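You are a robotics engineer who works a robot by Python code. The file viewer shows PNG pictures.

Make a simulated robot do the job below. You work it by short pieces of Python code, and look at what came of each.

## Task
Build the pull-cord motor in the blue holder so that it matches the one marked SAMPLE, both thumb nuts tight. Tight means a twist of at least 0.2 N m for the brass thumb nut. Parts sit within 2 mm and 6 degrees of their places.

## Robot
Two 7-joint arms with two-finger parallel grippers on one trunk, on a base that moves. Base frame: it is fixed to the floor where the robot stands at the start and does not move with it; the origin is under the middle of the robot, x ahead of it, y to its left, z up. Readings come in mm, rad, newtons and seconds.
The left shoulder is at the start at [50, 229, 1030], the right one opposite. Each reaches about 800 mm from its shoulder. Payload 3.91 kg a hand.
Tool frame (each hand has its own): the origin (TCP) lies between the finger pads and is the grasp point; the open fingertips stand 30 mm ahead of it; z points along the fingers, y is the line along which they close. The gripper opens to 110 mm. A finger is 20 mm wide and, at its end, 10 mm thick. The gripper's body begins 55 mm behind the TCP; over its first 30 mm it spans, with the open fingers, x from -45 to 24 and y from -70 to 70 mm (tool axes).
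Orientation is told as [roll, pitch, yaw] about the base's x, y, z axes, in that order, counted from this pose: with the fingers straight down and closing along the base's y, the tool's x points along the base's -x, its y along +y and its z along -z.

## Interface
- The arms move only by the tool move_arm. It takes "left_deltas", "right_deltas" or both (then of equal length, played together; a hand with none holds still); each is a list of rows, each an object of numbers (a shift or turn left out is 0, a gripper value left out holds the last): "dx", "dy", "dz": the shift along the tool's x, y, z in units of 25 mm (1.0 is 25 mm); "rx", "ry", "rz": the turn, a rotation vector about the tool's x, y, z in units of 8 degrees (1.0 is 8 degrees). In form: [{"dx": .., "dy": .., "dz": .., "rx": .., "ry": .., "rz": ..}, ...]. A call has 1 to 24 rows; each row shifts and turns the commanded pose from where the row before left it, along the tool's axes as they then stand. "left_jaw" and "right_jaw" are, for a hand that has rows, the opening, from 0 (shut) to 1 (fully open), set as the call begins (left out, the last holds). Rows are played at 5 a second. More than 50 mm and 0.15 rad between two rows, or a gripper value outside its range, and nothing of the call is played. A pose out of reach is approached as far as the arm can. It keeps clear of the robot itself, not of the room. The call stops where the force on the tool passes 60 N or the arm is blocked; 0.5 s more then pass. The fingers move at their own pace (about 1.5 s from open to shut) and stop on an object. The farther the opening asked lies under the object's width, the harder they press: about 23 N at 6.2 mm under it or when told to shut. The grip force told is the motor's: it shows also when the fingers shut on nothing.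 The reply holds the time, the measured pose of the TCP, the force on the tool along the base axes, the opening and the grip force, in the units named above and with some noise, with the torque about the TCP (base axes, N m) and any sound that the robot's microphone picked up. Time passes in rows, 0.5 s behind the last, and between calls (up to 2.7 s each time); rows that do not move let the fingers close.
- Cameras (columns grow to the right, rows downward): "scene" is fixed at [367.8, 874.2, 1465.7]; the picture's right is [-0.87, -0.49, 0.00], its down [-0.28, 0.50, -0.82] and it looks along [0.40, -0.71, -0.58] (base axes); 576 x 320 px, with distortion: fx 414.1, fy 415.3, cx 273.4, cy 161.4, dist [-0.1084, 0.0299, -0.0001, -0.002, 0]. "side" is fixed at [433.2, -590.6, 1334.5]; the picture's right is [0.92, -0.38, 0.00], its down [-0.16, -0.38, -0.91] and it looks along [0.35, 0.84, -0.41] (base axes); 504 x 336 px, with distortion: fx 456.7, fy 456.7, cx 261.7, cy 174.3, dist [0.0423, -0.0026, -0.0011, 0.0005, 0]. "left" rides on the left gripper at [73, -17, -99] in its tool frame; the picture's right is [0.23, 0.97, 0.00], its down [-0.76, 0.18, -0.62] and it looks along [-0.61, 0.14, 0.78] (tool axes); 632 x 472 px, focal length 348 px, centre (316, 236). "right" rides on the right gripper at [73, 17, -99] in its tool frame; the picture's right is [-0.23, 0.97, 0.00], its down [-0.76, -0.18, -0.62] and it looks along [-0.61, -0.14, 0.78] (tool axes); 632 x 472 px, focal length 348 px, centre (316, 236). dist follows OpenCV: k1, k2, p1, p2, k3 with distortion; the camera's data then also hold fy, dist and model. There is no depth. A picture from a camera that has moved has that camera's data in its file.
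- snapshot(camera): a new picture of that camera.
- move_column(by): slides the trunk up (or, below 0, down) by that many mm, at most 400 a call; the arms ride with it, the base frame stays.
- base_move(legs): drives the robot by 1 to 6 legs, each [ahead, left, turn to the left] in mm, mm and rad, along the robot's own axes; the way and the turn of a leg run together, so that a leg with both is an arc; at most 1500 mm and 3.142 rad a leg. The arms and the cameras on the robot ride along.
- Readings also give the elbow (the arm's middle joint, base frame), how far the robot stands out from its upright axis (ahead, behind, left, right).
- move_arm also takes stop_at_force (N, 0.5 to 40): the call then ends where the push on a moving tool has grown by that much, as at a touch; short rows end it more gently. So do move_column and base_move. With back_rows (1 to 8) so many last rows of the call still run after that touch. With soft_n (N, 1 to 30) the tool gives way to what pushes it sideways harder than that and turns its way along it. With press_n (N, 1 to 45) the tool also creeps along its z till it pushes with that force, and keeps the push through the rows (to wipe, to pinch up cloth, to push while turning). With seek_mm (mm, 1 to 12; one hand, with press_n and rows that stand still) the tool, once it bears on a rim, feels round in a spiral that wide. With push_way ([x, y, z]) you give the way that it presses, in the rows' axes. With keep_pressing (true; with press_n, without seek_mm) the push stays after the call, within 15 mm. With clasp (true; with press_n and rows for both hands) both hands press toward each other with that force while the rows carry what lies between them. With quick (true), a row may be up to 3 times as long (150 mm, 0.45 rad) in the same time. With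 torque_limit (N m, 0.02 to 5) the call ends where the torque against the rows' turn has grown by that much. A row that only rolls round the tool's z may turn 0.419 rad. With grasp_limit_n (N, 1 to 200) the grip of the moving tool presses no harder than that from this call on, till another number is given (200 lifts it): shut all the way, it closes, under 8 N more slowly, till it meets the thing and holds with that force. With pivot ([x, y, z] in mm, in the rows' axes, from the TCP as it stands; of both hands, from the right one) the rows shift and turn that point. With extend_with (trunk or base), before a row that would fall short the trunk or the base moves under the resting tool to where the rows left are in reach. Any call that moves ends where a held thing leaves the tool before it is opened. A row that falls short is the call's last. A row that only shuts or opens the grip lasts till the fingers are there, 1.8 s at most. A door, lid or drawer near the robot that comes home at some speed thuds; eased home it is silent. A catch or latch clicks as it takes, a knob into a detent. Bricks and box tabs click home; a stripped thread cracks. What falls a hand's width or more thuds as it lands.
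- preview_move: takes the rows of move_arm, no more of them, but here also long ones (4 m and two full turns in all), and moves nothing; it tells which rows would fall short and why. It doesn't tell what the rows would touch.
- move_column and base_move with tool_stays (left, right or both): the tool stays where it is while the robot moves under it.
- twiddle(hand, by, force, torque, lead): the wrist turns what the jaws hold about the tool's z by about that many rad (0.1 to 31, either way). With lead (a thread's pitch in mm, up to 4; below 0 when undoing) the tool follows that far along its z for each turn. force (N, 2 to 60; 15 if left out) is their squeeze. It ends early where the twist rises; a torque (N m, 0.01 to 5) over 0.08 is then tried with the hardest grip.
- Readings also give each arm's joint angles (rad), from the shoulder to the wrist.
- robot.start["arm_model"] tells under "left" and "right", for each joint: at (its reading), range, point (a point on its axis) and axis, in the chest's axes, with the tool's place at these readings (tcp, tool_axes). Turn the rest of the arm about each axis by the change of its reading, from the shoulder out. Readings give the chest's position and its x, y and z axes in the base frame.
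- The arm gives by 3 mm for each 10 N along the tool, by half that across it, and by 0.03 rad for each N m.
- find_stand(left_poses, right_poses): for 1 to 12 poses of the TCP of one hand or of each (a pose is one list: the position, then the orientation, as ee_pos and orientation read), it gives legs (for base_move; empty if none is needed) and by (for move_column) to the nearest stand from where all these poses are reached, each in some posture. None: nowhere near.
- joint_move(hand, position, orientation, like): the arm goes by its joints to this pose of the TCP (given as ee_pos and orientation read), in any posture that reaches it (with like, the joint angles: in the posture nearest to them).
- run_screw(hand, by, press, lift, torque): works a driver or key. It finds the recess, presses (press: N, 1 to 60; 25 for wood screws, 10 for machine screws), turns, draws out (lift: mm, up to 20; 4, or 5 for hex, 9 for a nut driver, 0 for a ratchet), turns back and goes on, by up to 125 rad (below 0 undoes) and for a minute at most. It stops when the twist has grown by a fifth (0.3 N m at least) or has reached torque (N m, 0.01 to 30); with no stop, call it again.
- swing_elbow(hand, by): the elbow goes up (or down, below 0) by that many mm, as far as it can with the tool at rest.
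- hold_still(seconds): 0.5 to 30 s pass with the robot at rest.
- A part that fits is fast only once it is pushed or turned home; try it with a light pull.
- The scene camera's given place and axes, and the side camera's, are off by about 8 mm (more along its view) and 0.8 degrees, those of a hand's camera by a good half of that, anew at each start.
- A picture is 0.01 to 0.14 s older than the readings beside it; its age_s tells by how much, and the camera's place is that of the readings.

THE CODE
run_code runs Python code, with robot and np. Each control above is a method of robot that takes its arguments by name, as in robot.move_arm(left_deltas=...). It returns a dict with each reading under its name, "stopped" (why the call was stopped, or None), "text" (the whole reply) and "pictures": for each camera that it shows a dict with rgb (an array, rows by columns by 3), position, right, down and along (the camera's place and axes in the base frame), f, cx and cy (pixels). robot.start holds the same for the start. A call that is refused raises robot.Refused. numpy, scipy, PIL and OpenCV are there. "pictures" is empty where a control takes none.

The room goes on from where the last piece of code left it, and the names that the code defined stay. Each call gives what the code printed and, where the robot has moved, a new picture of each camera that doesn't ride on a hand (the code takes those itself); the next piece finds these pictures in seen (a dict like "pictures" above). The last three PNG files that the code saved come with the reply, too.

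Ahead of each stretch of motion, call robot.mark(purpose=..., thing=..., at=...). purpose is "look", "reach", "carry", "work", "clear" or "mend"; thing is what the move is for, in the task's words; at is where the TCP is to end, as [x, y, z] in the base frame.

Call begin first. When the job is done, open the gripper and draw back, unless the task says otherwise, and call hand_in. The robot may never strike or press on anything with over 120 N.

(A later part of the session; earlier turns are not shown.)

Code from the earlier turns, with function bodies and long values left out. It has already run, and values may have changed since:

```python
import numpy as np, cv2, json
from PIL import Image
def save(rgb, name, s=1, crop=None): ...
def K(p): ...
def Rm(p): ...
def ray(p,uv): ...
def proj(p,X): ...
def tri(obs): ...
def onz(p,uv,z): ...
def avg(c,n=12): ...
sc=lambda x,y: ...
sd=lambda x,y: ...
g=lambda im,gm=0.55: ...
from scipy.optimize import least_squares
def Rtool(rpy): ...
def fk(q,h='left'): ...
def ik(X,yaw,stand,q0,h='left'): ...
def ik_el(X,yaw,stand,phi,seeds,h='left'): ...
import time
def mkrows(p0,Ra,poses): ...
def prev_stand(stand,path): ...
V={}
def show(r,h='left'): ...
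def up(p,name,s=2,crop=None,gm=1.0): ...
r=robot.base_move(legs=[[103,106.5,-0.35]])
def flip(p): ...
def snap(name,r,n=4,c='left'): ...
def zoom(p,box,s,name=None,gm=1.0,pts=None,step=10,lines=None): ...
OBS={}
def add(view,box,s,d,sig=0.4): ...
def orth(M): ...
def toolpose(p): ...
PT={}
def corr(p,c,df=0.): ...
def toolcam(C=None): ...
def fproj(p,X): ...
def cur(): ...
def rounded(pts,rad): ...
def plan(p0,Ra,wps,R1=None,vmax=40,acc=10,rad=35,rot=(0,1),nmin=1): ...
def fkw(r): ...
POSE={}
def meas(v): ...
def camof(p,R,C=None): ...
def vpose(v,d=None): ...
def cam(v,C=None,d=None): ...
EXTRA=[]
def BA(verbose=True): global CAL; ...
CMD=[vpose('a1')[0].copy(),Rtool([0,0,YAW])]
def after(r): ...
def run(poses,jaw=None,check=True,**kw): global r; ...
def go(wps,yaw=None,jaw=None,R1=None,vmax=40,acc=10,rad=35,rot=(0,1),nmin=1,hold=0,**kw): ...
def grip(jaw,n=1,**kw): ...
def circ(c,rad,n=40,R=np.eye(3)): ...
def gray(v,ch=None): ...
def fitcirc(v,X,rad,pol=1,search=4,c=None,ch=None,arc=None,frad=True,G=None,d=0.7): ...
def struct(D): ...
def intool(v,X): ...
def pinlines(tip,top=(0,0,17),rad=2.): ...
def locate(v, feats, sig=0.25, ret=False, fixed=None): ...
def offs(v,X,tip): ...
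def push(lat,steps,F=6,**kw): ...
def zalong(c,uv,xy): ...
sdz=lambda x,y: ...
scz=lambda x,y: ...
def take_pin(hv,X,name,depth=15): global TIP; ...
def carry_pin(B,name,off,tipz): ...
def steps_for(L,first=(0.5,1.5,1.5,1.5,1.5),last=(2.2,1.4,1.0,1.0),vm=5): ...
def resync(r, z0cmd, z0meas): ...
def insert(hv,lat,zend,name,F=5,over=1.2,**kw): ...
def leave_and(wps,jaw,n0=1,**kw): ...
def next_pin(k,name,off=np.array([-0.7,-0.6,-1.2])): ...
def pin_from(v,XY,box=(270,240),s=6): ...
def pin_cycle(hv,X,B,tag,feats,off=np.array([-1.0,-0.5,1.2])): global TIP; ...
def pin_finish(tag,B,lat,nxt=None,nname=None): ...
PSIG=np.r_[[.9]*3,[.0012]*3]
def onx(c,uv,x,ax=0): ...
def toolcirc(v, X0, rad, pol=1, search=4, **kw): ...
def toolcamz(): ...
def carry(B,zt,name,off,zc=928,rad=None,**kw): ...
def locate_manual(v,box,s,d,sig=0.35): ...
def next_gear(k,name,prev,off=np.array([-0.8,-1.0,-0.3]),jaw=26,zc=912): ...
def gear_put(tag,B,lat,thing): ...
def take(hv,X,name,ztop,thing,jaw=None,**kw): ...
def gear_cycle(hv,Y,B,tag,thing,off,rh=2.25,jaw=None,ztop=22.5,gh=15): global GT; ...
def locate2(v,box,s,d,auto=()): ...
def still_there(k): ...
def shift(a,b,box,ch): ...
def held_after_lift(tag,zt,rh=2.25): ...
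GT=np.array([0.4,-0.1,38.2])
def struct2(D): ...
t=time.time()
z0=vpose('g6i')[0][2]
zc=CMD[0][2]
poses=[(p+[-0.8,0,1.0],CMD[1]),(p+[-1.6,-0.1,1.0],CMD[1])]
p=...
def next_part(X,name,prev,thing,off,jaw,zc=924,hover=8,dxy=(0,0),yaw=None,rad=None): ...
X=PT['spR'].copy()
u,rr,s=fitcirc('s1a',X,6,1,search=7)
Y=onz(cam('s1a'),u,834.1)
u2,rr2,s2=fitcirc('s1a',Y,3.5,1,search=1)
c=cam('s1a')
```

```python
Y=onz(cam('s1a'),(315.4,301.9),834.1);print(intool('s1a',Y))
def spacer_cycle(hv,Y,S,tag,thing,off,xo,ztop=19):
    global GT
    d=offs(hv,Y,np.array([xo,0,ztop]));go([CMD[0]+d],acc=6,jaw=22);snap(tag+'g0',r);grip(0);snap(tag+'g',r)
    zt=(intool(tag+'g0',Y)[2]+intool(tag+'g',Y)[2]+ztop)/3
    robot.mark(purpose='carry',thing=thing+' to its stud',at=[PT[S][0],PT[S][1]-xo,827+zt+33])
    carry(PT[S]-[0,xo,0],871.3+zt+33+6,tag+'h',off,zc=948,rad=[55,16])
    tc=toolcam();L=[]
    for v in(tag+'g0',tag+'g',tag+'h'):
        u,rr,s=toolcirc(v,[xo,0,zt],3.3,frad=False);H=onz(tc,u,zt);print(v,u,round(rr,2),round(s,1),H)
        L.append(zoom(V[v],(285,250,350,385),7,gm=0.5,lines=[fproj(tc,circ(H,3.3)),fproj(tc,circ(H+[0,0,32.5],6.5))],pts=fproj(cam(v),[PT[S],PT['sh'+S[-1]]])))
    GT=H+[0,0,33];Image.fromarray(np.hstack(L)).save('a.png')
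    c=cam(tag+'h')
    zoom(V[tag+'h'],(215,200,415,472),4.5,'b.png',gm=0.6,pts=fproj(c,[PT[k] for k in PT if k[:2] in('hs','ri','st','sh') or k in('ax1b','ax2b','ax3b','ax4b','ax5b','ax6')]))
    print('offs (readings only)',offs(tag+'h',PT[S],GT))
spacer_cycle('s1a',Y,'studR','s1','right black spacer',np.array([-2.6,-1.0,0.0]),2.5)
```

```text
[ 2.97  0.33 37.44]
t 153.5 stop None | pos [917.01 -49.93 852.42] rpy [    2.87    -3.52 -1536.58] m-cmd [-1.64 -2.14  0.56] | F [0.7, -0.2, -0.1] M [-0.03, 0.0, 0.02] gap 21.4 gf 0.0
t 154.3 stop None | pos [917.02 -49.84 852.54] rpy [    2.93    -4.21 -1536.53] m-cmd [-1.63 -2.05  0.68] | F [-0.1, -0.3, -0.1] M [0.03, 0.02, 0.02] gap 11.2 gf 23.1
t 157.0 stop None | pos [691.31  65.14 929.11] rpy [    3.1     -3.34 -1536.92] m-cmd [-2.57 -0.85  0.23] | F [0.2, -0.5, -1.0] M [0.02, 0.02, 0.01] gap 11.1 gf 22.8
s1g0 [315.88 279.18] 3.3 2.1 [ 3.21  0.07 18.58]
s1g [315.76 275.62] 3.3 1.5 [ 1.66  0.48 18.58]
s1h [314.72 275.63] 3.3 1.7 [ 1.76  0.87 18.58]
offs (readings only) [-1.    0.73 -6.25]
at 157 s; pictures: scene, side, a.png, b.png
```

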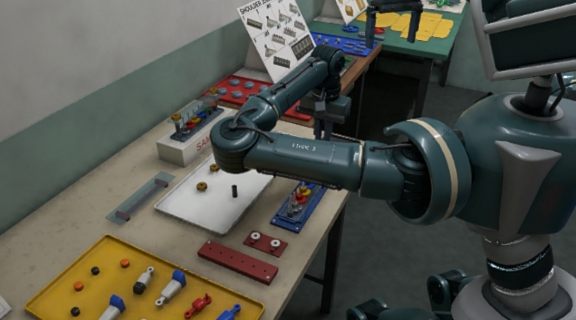

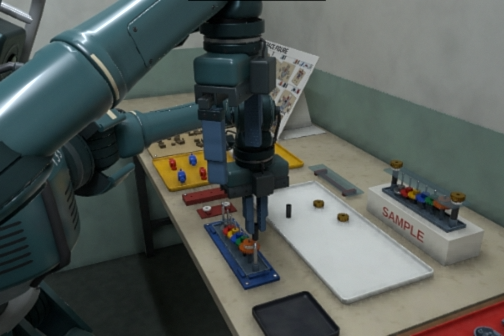

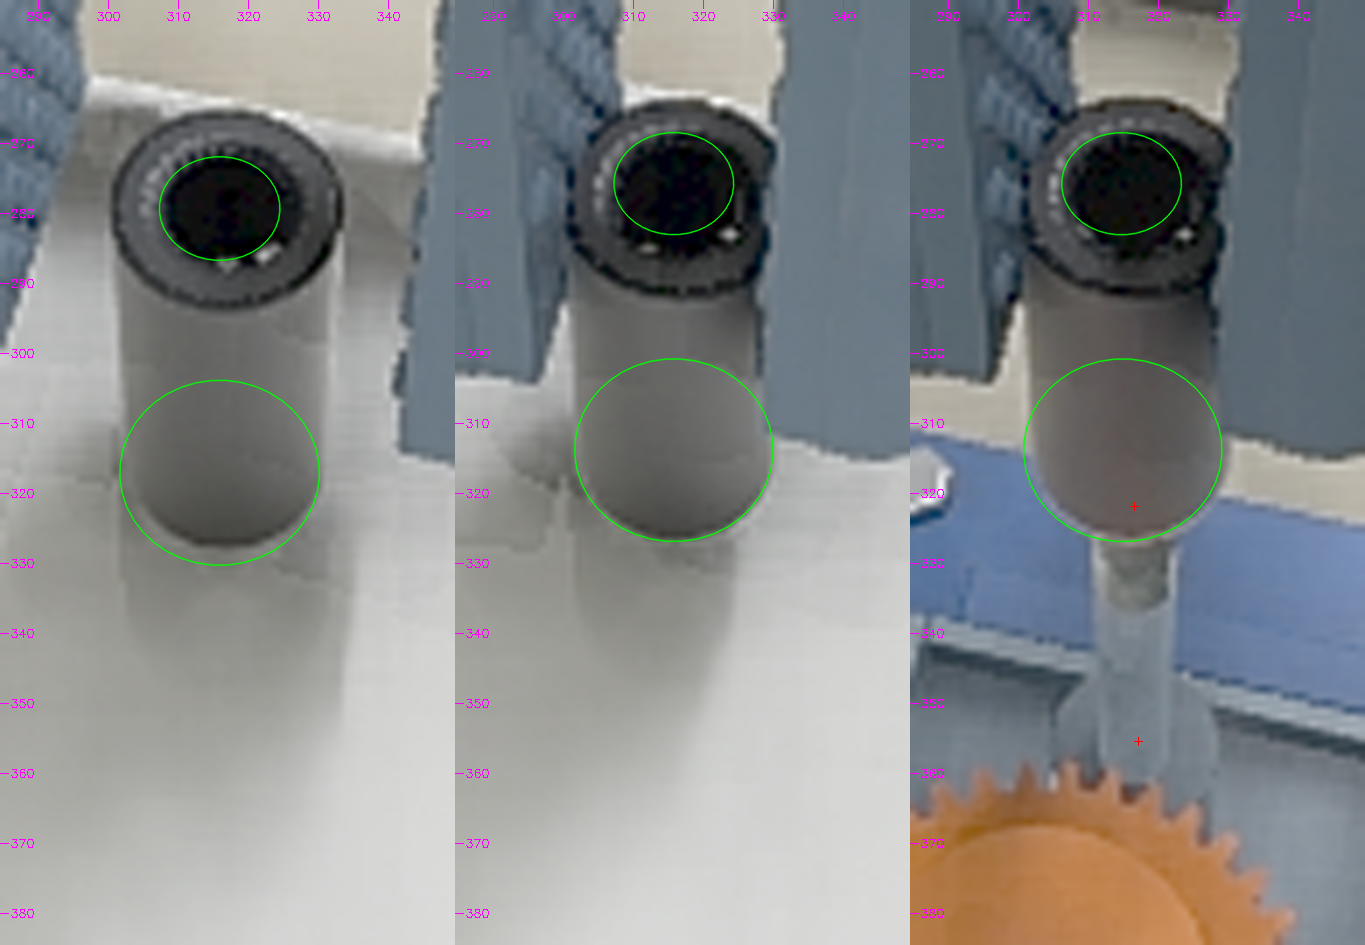

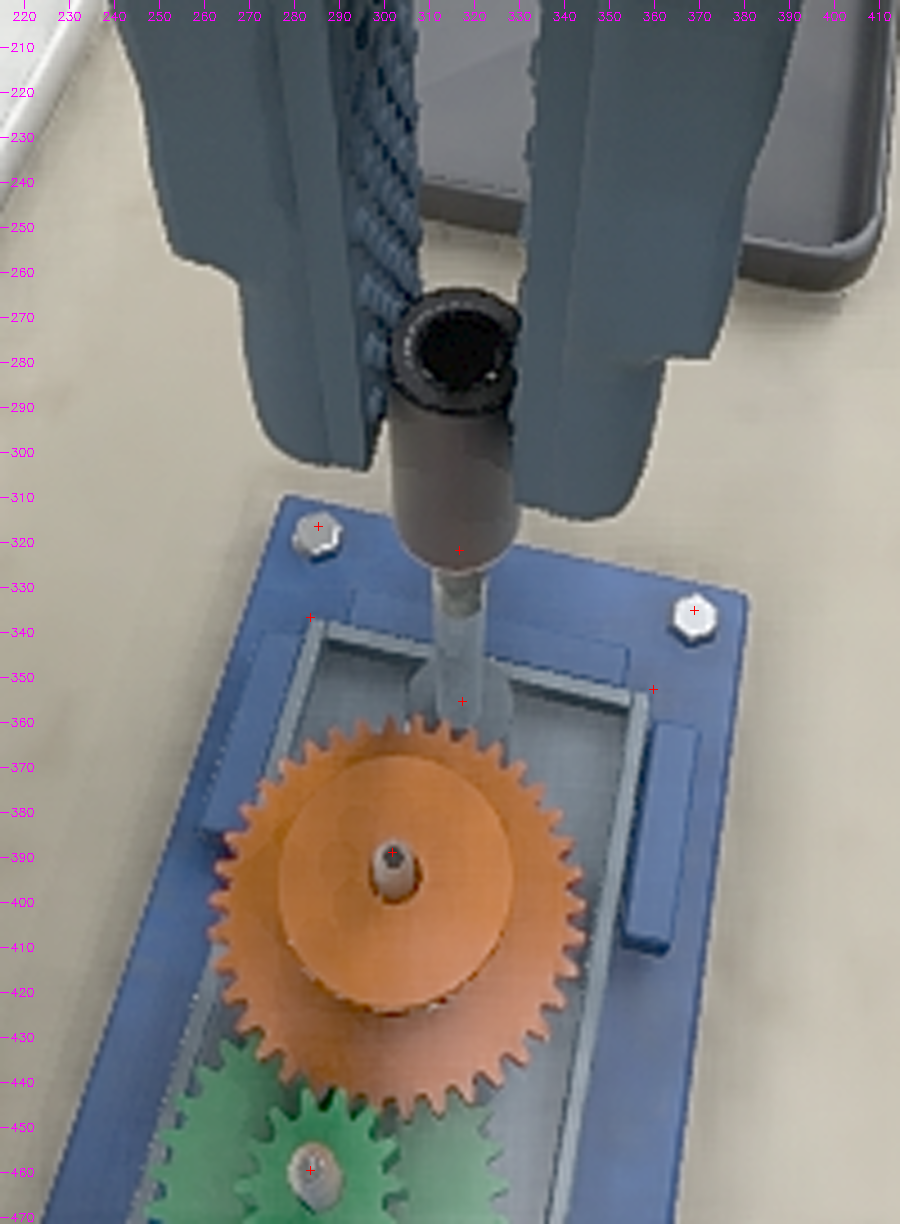

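```python
def locate_manual(v,box,s,d,sig=0.35):
    add(v,box,s,d,sig);ks=[k for (vv,k) in OBS if vv==v and k in PT]
    X=np.array([PT[k] for k in ks]);U=np.array([OBS[(v,k)][:2] for k in ks])
    s_=least_squares(lambda dd:np.r_[((fproj(cam(v,None,dd),X)-U)/sig).ravel(),dd/PSIG],np.zeros(6),loss='soft_l1',f_scale=2,x_scale=PSIG);POSE[v]=s_.x
    print(v,'corr',POSE[v]*[1,1,1,1e3,1e3,1e3],dict(zip(ks,np.linalg.norm(fproj(cam(v),X)-U,axis=1).round(2).tolist())))
locate_manual('s1h',(215,200),4.5,dict(hsFR=(317,533),hsNR=(694,616),ax6=(393,857),ax5b=(311,1165)))
GT=np.array([3.1,0.1,49.6]);d=offs('s1h',PT['studR'],GT);print(d, CMD[0])
assert np.abs(d[:2]).max()<2.5
zend=827.0+GT[2]
robot.mark(purpose='work',thing='right black spacer onto its stud',at=[691.2,64.4,zend])
insert('s1h',[d[0]+0.3,d[1]],zend,'s1i',F=4,first=(1,2.5,2.5,2,2,2),last=(3,2.2,1.8,1.5,1.2,1.0),over=1.8)
print('z',vpose('s1i')[0][2],'expected',zend)
zoom(V['s1i'],(215,200,415,440),5,'a.png',gm=0.6);
```

```text
s1h corr [-0.14  0.37  2.48 -0.58 -0.15  0.28] {'hsFR': 0.49, 'hsNR': 0.53, 'ax6': 0.32, 'ax5b': 0.78}
[ -0.05  -0.93 -10.69] [693.88  65.99 928.88]
t 158.8 stop stopped in row 6 (left hand): the force on the tool changed by as much as was asked; the commanded pose now lies on the row's line, as far along as the tool got | pos [691.92  64.29 920.64] rpy [    2.74    -3.15 -1537.53] m-cmd [-2.2  -0.77 48.55] | F [-1.2, -0.1, -0.2] M [0.01, 0.01, 0.0] gap 11.1 gf 22.7
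   >> stopped in row 6 (left hand): the force on the tool changed by as much as was asked; the commanded pose now lies on the row's line, as far along as the tool got
z 920.6425772551368 expected 876.6
at 159 s; pictures: scene, side, a.png
```

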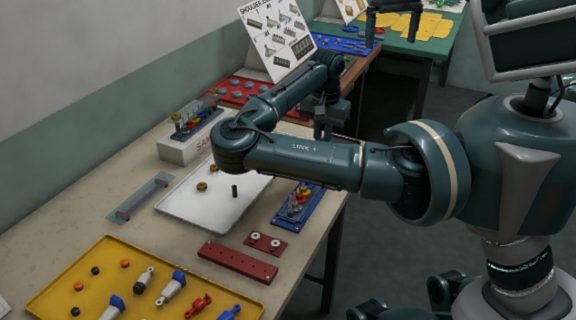

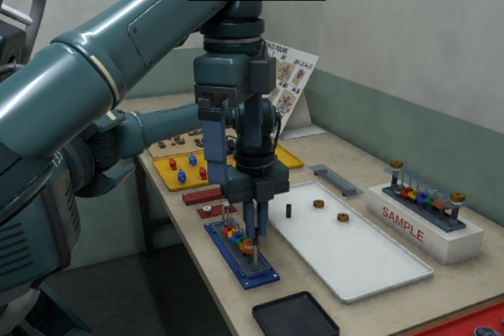

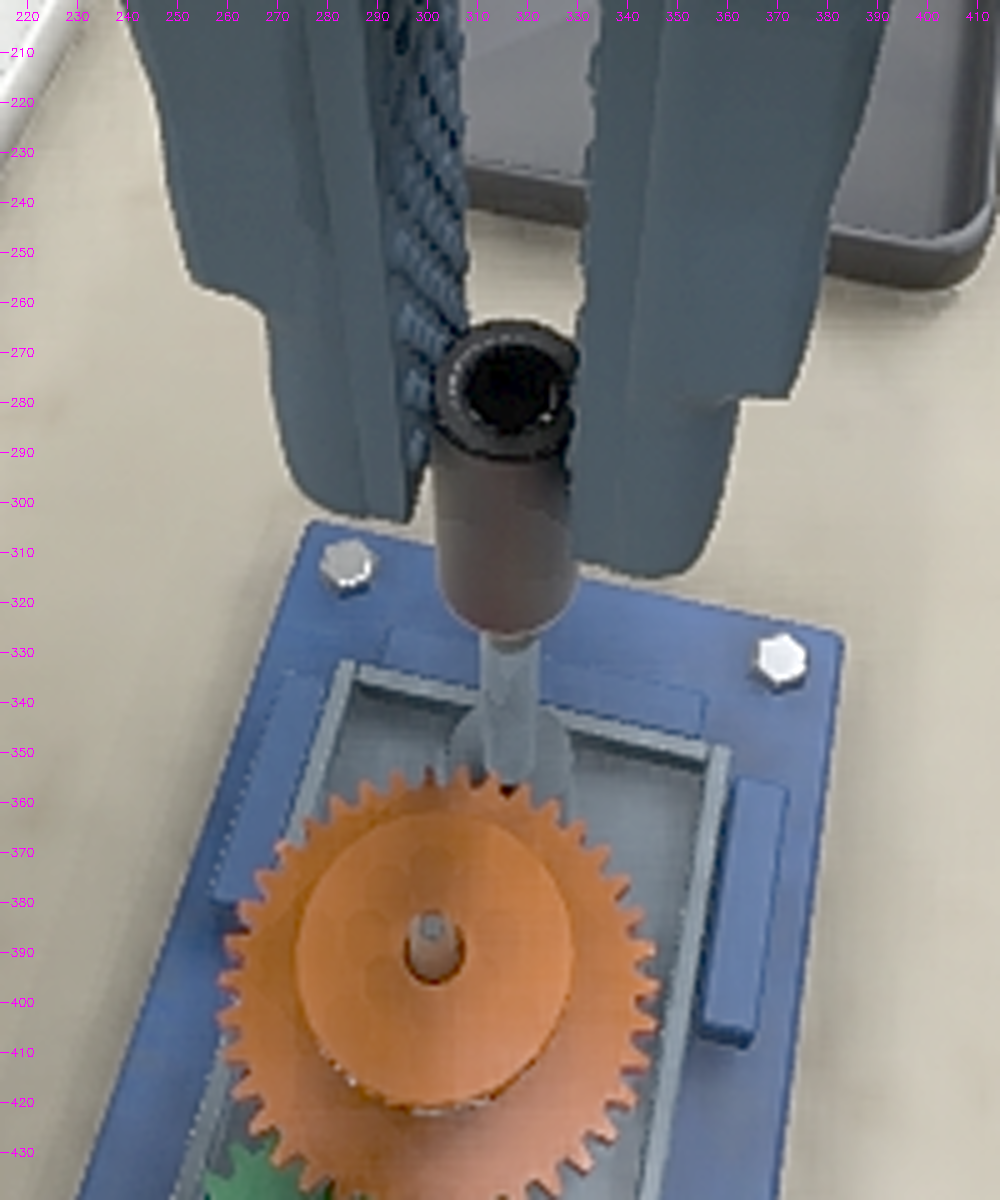

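```python
px=lambda box,s,X,Y:(box[0]+(X+.5)/s-.5,box[1]+(Y+.5)/s-.5)
for v,box,s,top,low in(('g6j',(215,170),4.5,(534,157),(532,249)),('g1i',(215,220),6,(504,337),(517,507)),('g6i',(215,190),5,(602,233),(601,320))):
    c=cam(v);T=onz(c,px(box,s,*top),871.3);n=c['position']-T;n[2]=0;n/=np.linalg.norm(n)
    print(v,T,'thread low',zalong(c,px(box,s,*low),T+3*n))
add('s1i',(215,200),5,dict(hsFR=(346,563),hsNR=(781,660),ax6=(432,928)))
SDV=BA(False)
for v in('s1h','s1i','g6i'):
    ks=[k for (vv,k) in OBS if vv==v and k in PT];print(v,POSE[v]*[1,1,1,1e3,1e3,1e3],{k:(fproj(cam(v),PT[k])[0]-OBS[(v,k)][:2]).round(1).tolist() for k in ks})
print(PT['studR'],PT['hsFR'],PT['hsNR'],PT['hsFL'],PT['hsNL'],toolcam()['position'])
print('stud in tool',intool('s1i',PT['studR']))
tc=toolcam();c=cam('s1i')
L=[fproj(c,circ([*PT['studR'][:2],862.1],3)),fproj(c,circ([*PT['studR'][:2],827],6.5)),fproj(tc,circ([3.1,0.1,49.1],6.5)),fproj(tc,circ([3.1,-0.1,17.9],6.5))]
Image.fromarray(np.hstack([zoom(V['s1i'],(292,255,342,365),11,gm=0.6,lines=L),zoom(V['s1i'],(292,255,342,365),11,gm=0.6)])).save('a.png')
```

```text
g6j [691.9   67.17 871.3 ] thread low 861.6984938235812
g1i [685.6  243.96 871.3 ] thread low 861.0939951156163
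g6i [691.3   67.59 871.3 ] thread low 861.6940825883851
s1h [ 0.11 -0.03  1.11 -0.35 -0.05  0.  ] {'hsFR': [0.1, -0.2], 'hsNR': [-0.1, -0.1], 'ax6': [-0.1, -0.1], 'ax5b': [0.1, 0.2]}
s1i [-0.28  0.05 -0.12 -0.24  0.05  0.13] {'hsFR': [0.2, 0.1], 'hsNR': [-0.2, -0.3], 'ax6': [0.0, 0.2]}
g6i [-0.12  0.11 -1.18  0.97 -0.25  0.72] {'studR': [0.2, -0.1], 'hsFR': [-0.8, 1.0], 'ax4b': [0.1, -0.0], 'ax5b': [0.1, -0.2]}
[691.34  67.62 871.25] [720.08  41.8  809.57] [663.79  40.17 809.53] [713.07 272.07 809.54] [656.94 270.2  809.52] [ 71.53 -15.82 -95.92]
stud in tool [ 3.45 -0.33 49.26]
at 159 s; pictures: a.png
```

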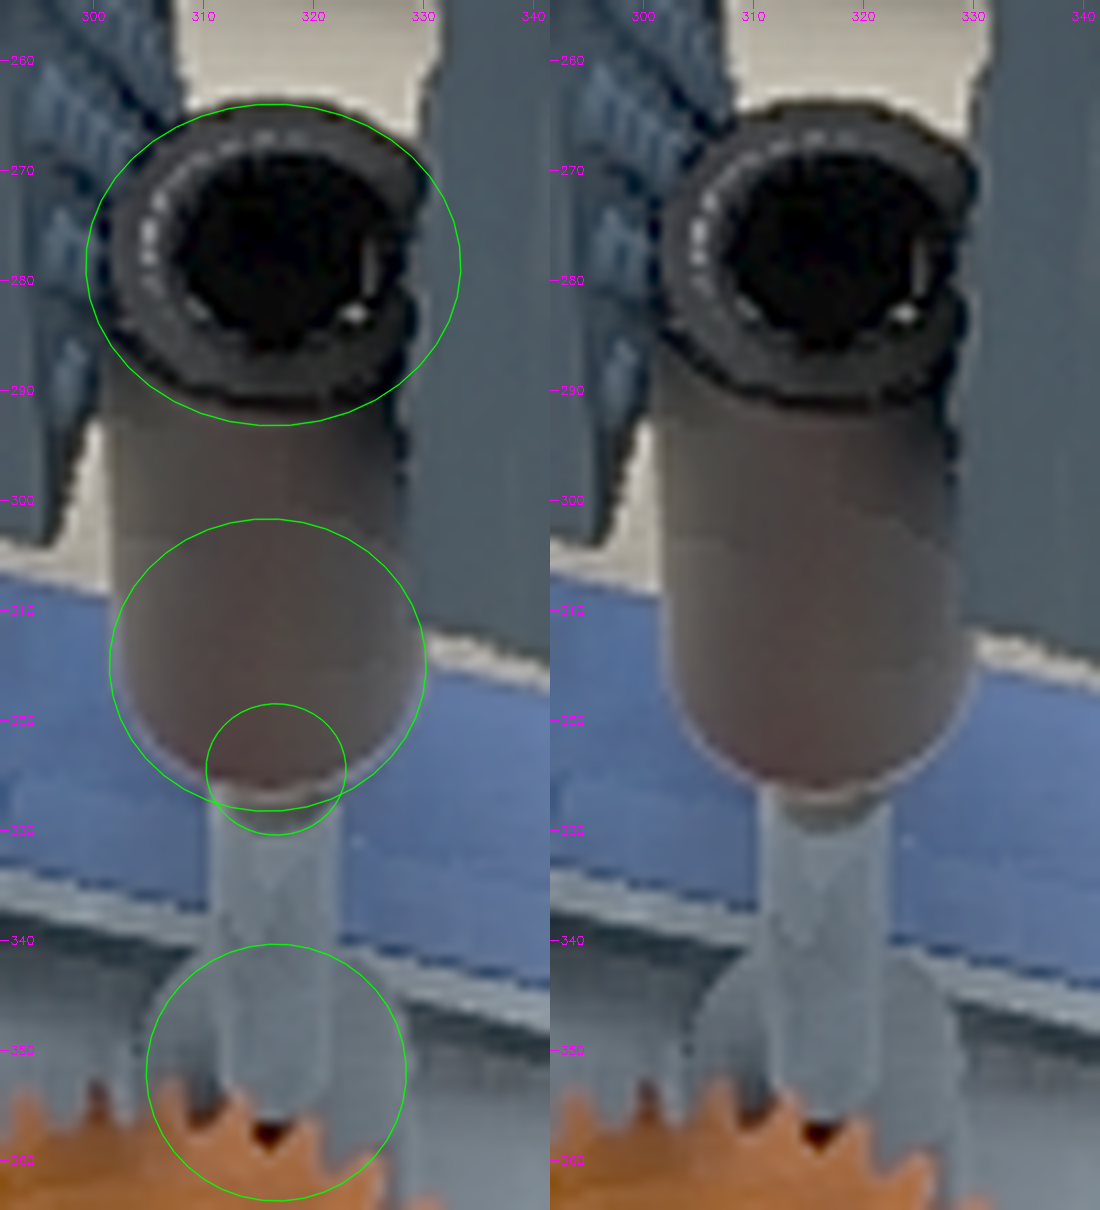

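```python
robot.mark(purpose='work',thing='right black spacer onto its stud',at=[691.3,65.2,877])
zend=827.0+50.2
insert('s1i',[-0.45,0.9],zend,'s1j',F=7,first=(0.1,1.0,1.5,2),last=(3,2.2,1.8,1.5,1.2,1.0),over=1.8)
print('z',vpose('s1j')[0][2],'expected',zend)
zoom(V['s1j'],(215,200,415,440),5,'a.png',gm=0.6);
```

```text
t 162.7 stop None | pos [691.59  64.54 877.73] rpy [    2.62    -3.75 -1537.15] m-cmd [-2.08 -1.42  4.92] | F [-0.2, 0.8, 2.5] M [0.04, 0.02, 0.03] gap 11.1 gf 22.4
z 877.734864890232 expected 877.2
at 163 s; pictures: scene, side, a.png
```

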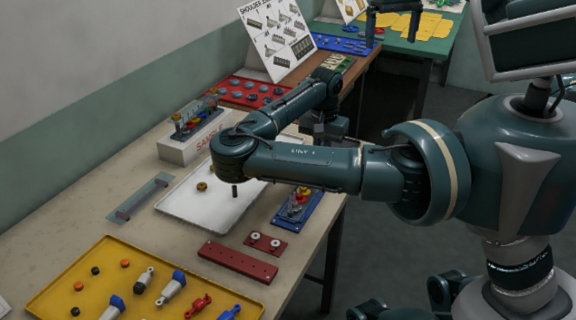

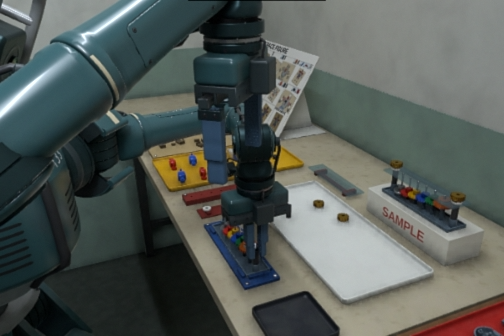

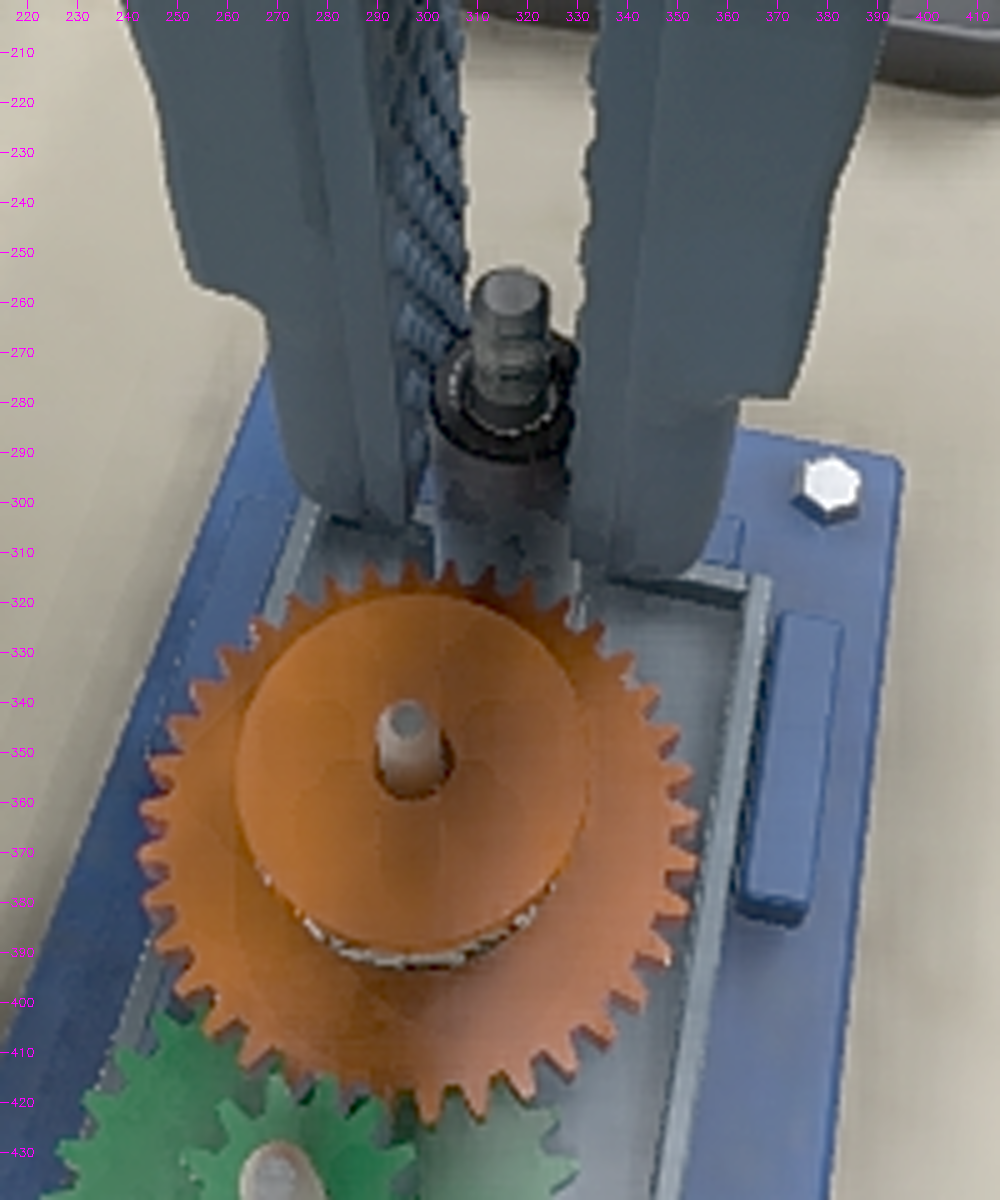

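```python
CMD[0][2]=876.3
print(PT.get('spL2'))
p=avg('side',4);u=fproj(cam('SD'),PT['spL2']-[0,0,15])[0];print(u,p['rgb'][int(round(u[1])),int(round(u[0]))-3:int(round(u[0]))+4,0])
X=PT['spL2'].copy();X[2]=834.1
next_part(X,'s2a','right black spacer','left black spacer',np.array([-1.5,-1.4,0.3]),22)
c=cam('s2a');u,rr,s=fitcirc('s2a',X,3.3,1,search=6,frad=False);Y=onz(c,u,834.1);print(u,rr,s,Y,intool('s2a',Y))
zoom(V['s2a'],(270,260,370,360),7,'a.png',gm=0.6,lines=[fproj(c,circ(Y-[0,0,.5],6.3)),fproj(c,circ(Y-[0,0,32.4],6.3))])
zoom(V['g5a'],(0,160,230,410),5,'b.png',gm=1.3)
zoom(V['g1a'],(0,170,120,290),6,'c.png',gm=1.3);
```

```text
[839.73 237.95 834.62]
[287.73 210.5 ] [ 31  32  33  33  32  54 131]
t 163.3 stop None | pos [691.79  64.48 876.3 ] rpy [    2.71    -3.91 -1536.63] m-cmd [-1.88 -1.48 -0.  ] | F [0.1, 0.0, -0.3] M [0.0, -0.01, 0.01] gap 22.2 gf 0.0
t 165.9 stop None | pos [839.47 237.85 871.25] rpy [    1.91    -3.68 -1538.61] m-cmd [-1.75 -1.5  -0.55] | F [0.3, -0.5, 0.2] M [0.0, -0.01, -0.03] gap 22.2 gf 0.0
[321.53 290.86] 3.3 2.6011907123738194 [838.55 234.97 834.1 ] [-2.71 -1.09 37.16]
at 166 s; pictures: scene, side, a.png, b.png, c.png
```

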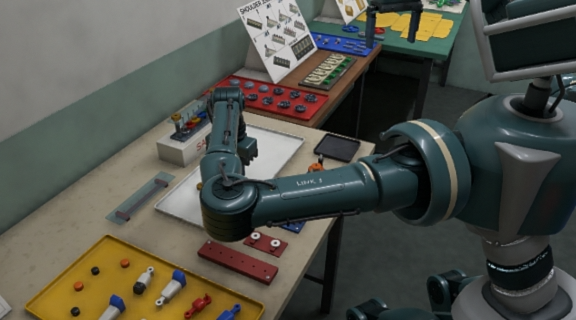

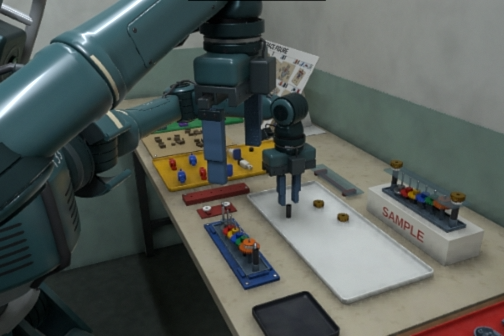

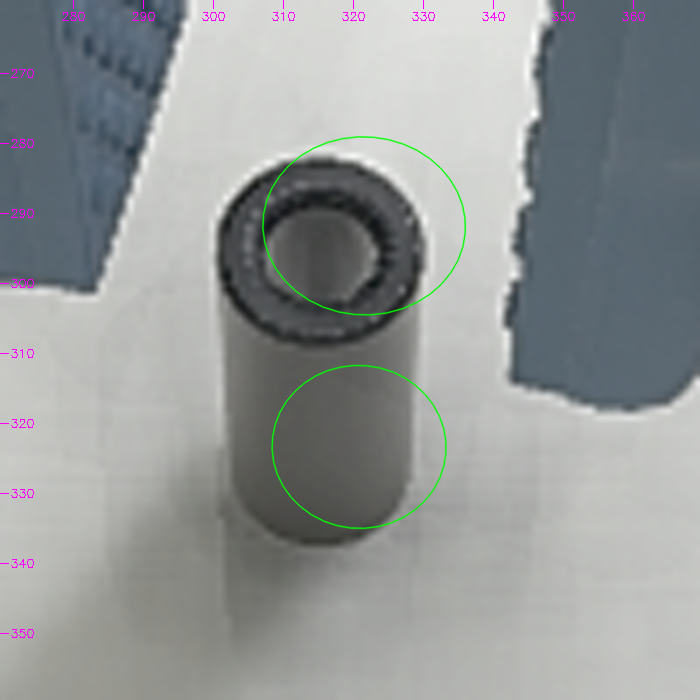

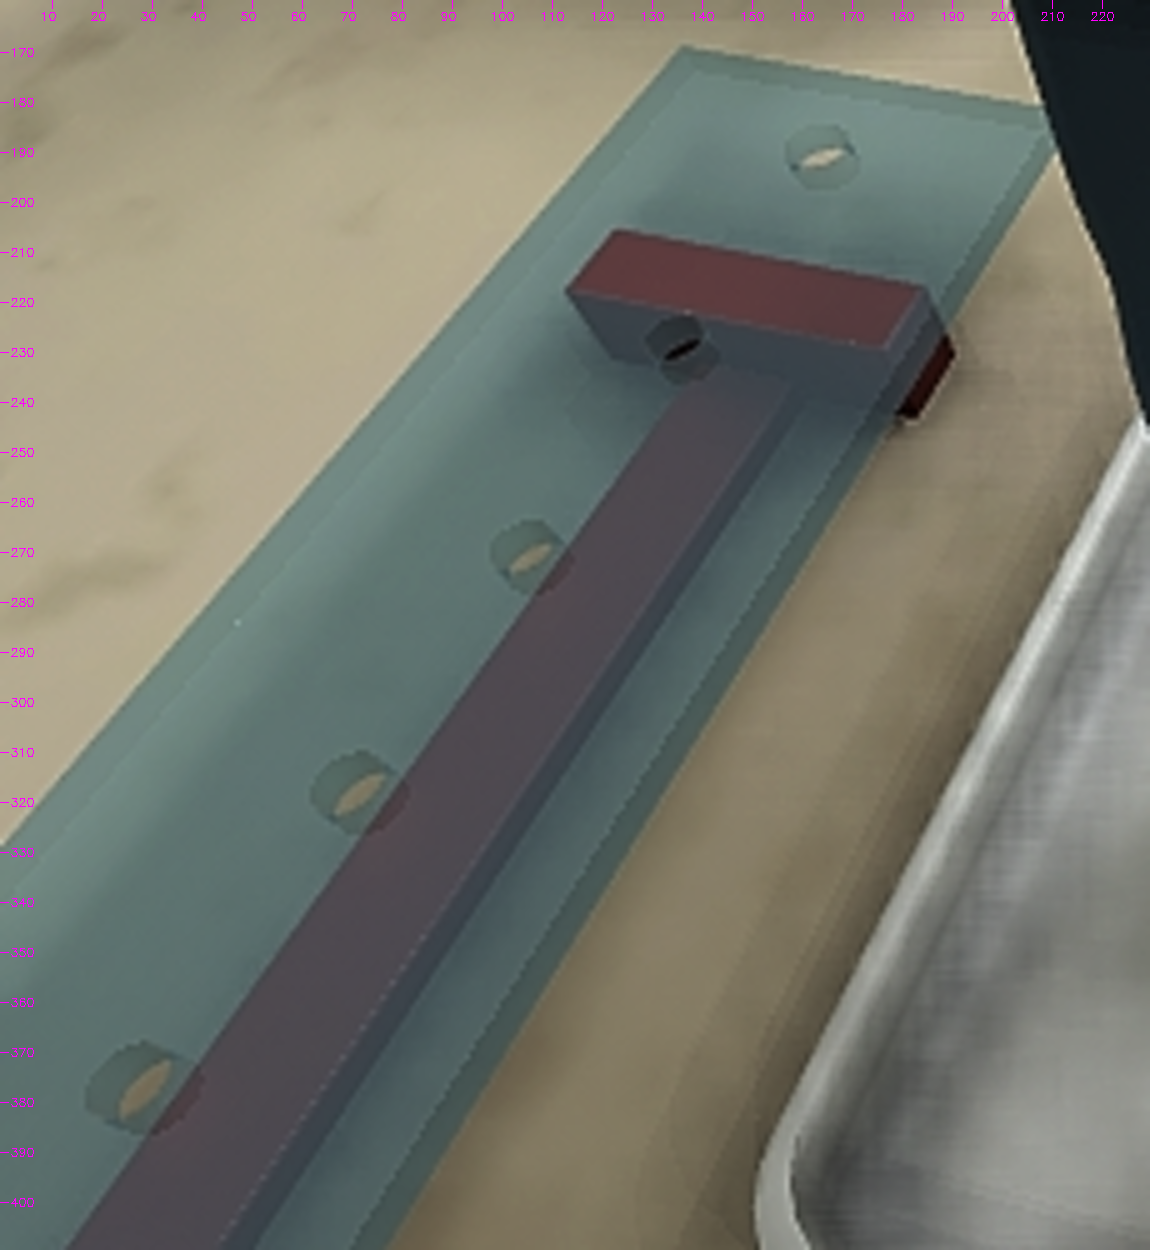

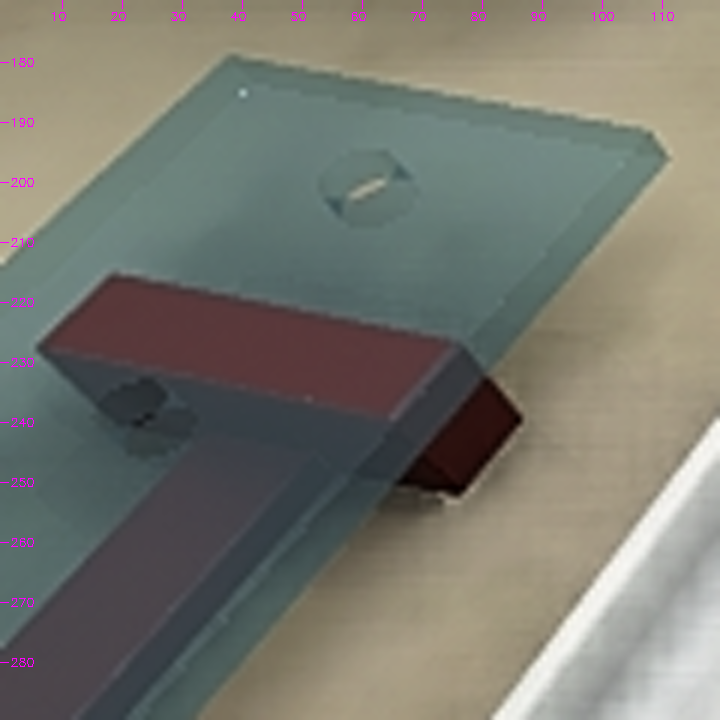

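```python
tc=toolcam()
def spacer_fit(v,X0):
    X0=np.array(X0,float)
    ut,rt,s1=toolcirc(v,X0+[0,0,.5],6.35,1,arc=[(90,250)],frad=False,search=3)
    ub,rb,s2=toolcirc(v,X0+[0,0,32.4],6.35,1,arc=[(-85,60)],frad=False,search=3)
    return onz(tc,ut,X0[2]+.5),onz(tc,ub,X0[2]+32.4),round(s1,1),round(s2,1)
Y=onz(cam('s2a'),(315.5,295.2),833.7);Y[2]=834.1;print(intool('s2a',Y),spacer_fit('s2a',intool('s2a',Y)))
print('first spacer',spacer_fit('s1g0',[2.8,0,18.6]))
Y=onz(cam('s2a'),(315.5,295.2),833.7);Y[2]=834.1
d=offs('s2a',Y,np.array([0,0,17.]));go([CMD[0]+d],acc=6);snap('s2g0',r)
zt=(intool('s2g0',Y)[2]+17)/2;f0=spacer_fit('s2g0',[0,0,zt]);print(zt,f0)
grip(0);snap('s2g',r);print(spacer_fit('s2g',[0,0,zt]))
robot.mark(purpose='carry',thing='left black spacer to its stud',at=[685.6,244,877])
carry(PT['studL']+[0,-f0[1][0],0],871.3+zt+33+5,'s2h',np.array([-1.5,-0.8,0.]),zc=944,rad=[55,14])
c=cam('s2h')
zoom(V['s2h'],(200,230,420,440),5,'a.png',gm=0.6,pts=fproj(c,[PT[k] for k in PT if k[:2] in('hs','ri','st','sh') or k in('ax1b','ax2b','ax3b','ax4b','ax5b','ax6')]))
Image.fromarray(np.hstack([zoom(V[v],(285,250,350,365),7,gm=0.5,lines=[fproj(tc,circ(f0[0],6.35)),fproj(tc,circ(f0[1],6.35))]) for v in('s2g0','s2g','s2h')])).save('b.png')
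```

```text
[-0.27  1.03 37.15] (array([-0.56,  1.23, 37.65]), array([-0.66,  1.14, 69.55]), np.float64(9.1), np.float64(4.0))
first spacer (array([ 2.56, -0.17, 19.1 ]), array([ 2.15, -0.23, 51.  ]), np.float64(5.9), np.float64(3.5))
t 167.0 stop None | pos [841.49 237.53 851.28] rpy [    2.92    -2.39 -1536.93] m-cmd [-0.82 -1.51 -0.37] | F [-0.3, 0.0, -0.2] M [-0.02, 0.01, -0.01] gap 22.2 gf 0.1
17.087176989054676 (array([ 0.33, -0.81, 17.59]), array([ 0.04, -0.8 , 49.49]), np.float64(9.2), np.float64(3.8))
t 167.8 stop None | pos [841.5  237.58 851.33] rpy [    2.96    -2.4  -1536.85] m-cmd [-0.81 -1.46 -0.32] | F [0.1, 0.0, 0.5] M [0.02, -0.01, -0.04] gap 11.9 gf 22.9
(array([-0.32,  0.2 , 17.59]), array([-0.57,  0.25, 49.49]), np.float64(6.3), np.float64(3.5))
t 170.1 stop None | pos [685.19 243.94 925.9 ] rpy [    2.16    -2.82 -1536.54] m-cmd [-2.   -0.83 -0.49] | F [-1.1, 0.1, -0.1] M [-0.02, 0.01, -0.03] gap 11.9 gf 23.1
at 170 s; pictures: scene, side, a.png, b.png
```

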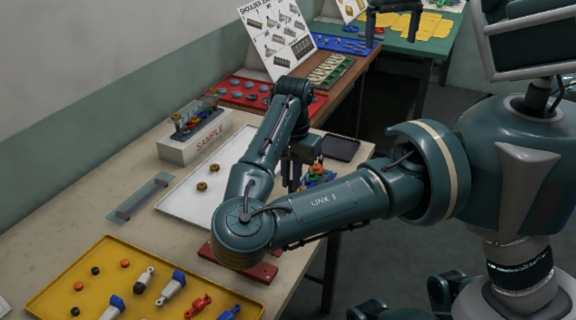

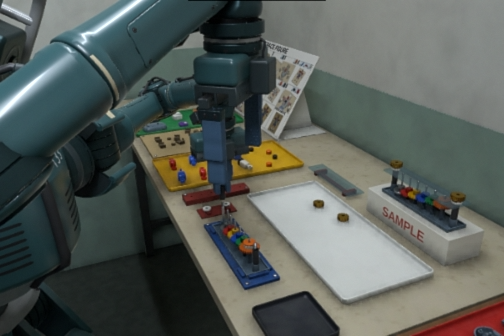

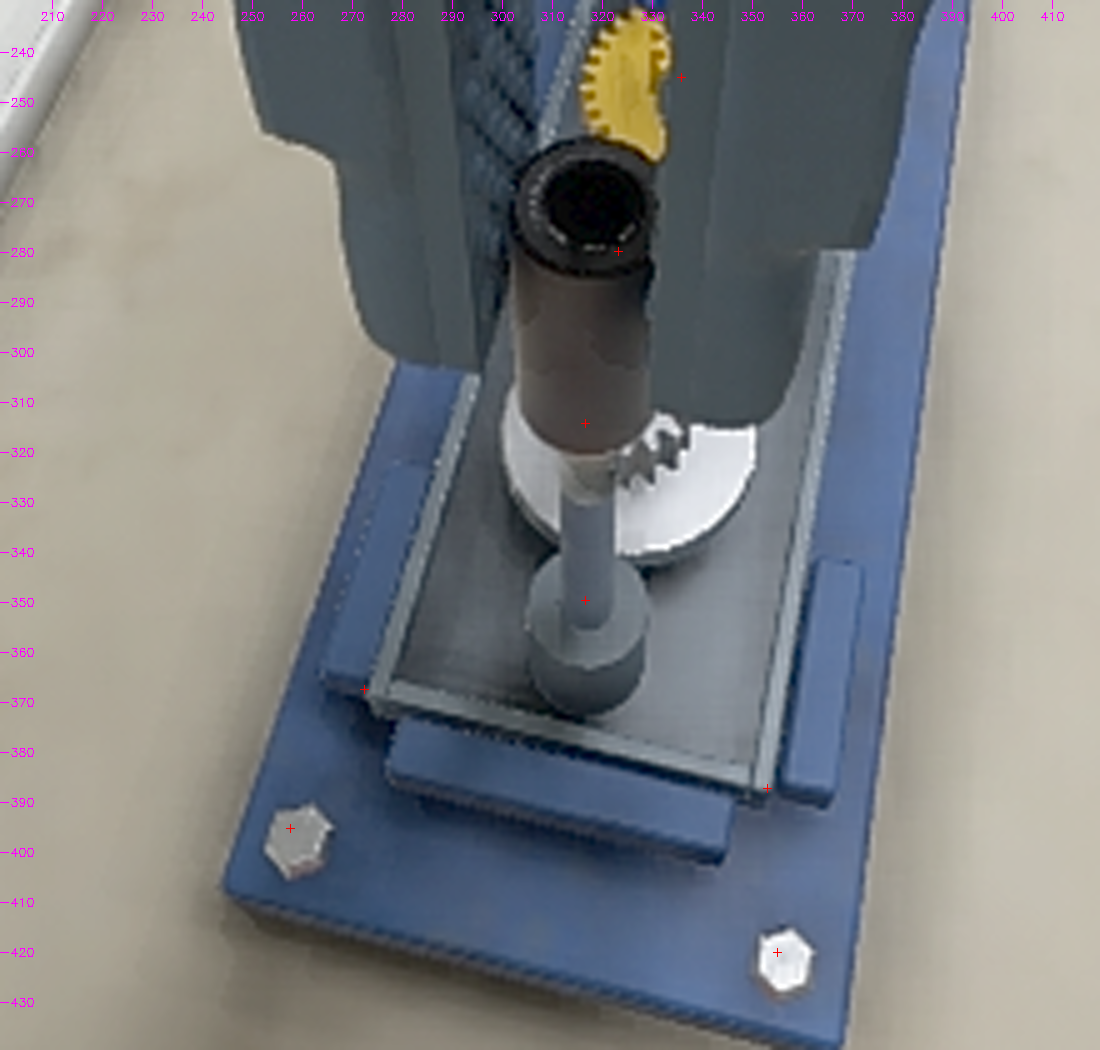

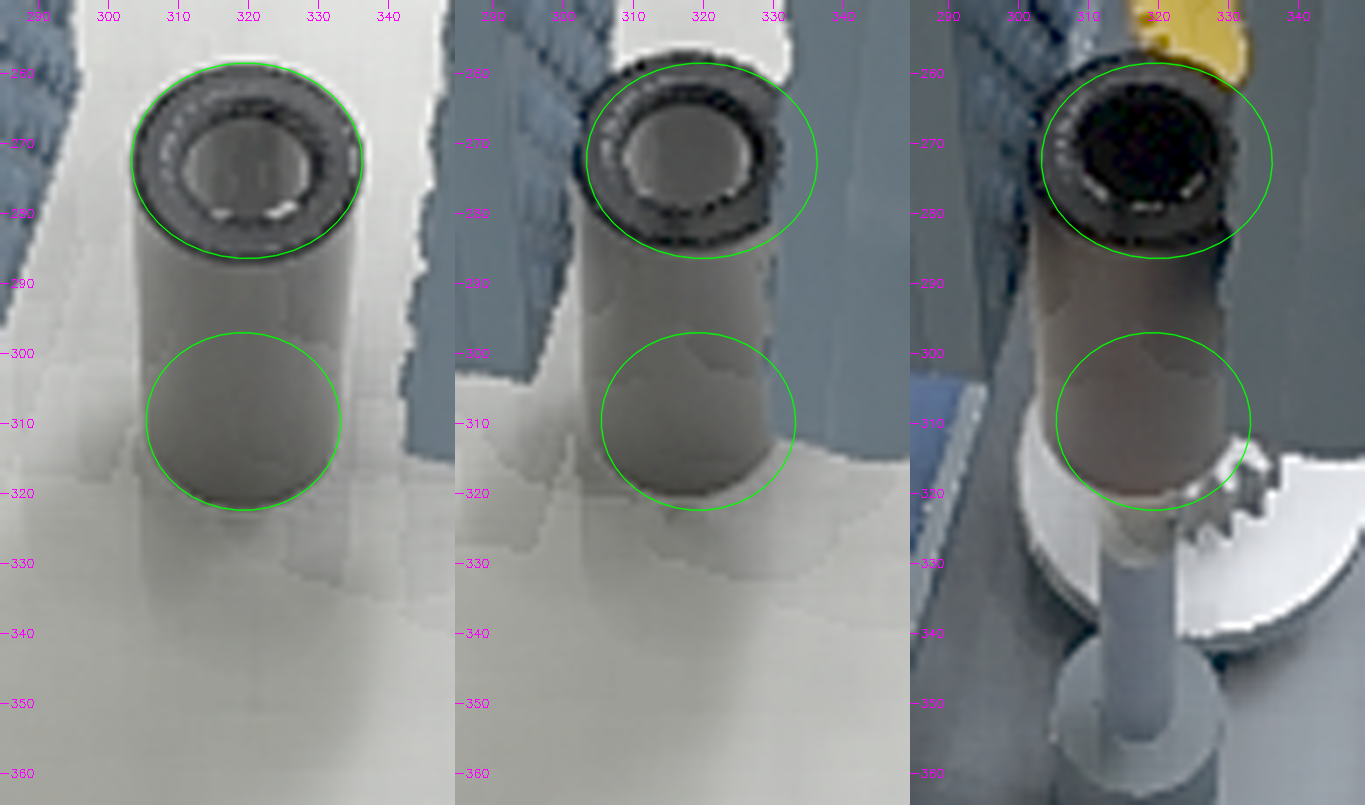

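```python
locate_manual('s2h',(200,230),5,dict(hsFL=(299,837),hsNL=(786,958),shL=(588,607),rimNL=(771,795)))
GT=np.array([0.15,0.1,48.9]);d=offs('s2h',PT['studL'],GT);print(d)
assert np.abs(d[:2]).max()<2.5
zend=827.0+GT[2]
robot.mark(purpose='work',thing='left black spacer onto its stud',at=[685.6,244,zend])
insert('s2h',[d[0]-0.2,d[1]],zend,'s2i',F=7,first=(1,2,2,1.5,1.5,2),last=(3,2.2,1.8,1.5,1.2,1.0),over=1.8)
print('z',vpose('s2i')[0][2],'expected',zend)
zoom(V['s2i'],(215,170,415,440),4.5,'a.png',gm=0.6);
```

```text
s2h corr [ 0.76 -0.36  0.71 -0.01 -0.46 -0.67] {'hsFL': 0.58, 'hsNL': 0.6, 'shL': 0.64, 'rimNL': 0.34}
[-0.48  0.42 -6.45]
t 174.3 stop None | pos [683.82 243.11 876.11] rpy [    4.22    -2.6  -1536.9 ] m-cmd [-2.69 -2.09  2.23] | F [0.5, -0.4, 5.7] M [0.04, 0.01, 0.0] gap 11.9 gf 23.0
z 876.1061160871391 expected 875.9
at 174 s; pictures: scene, side, a.png
```

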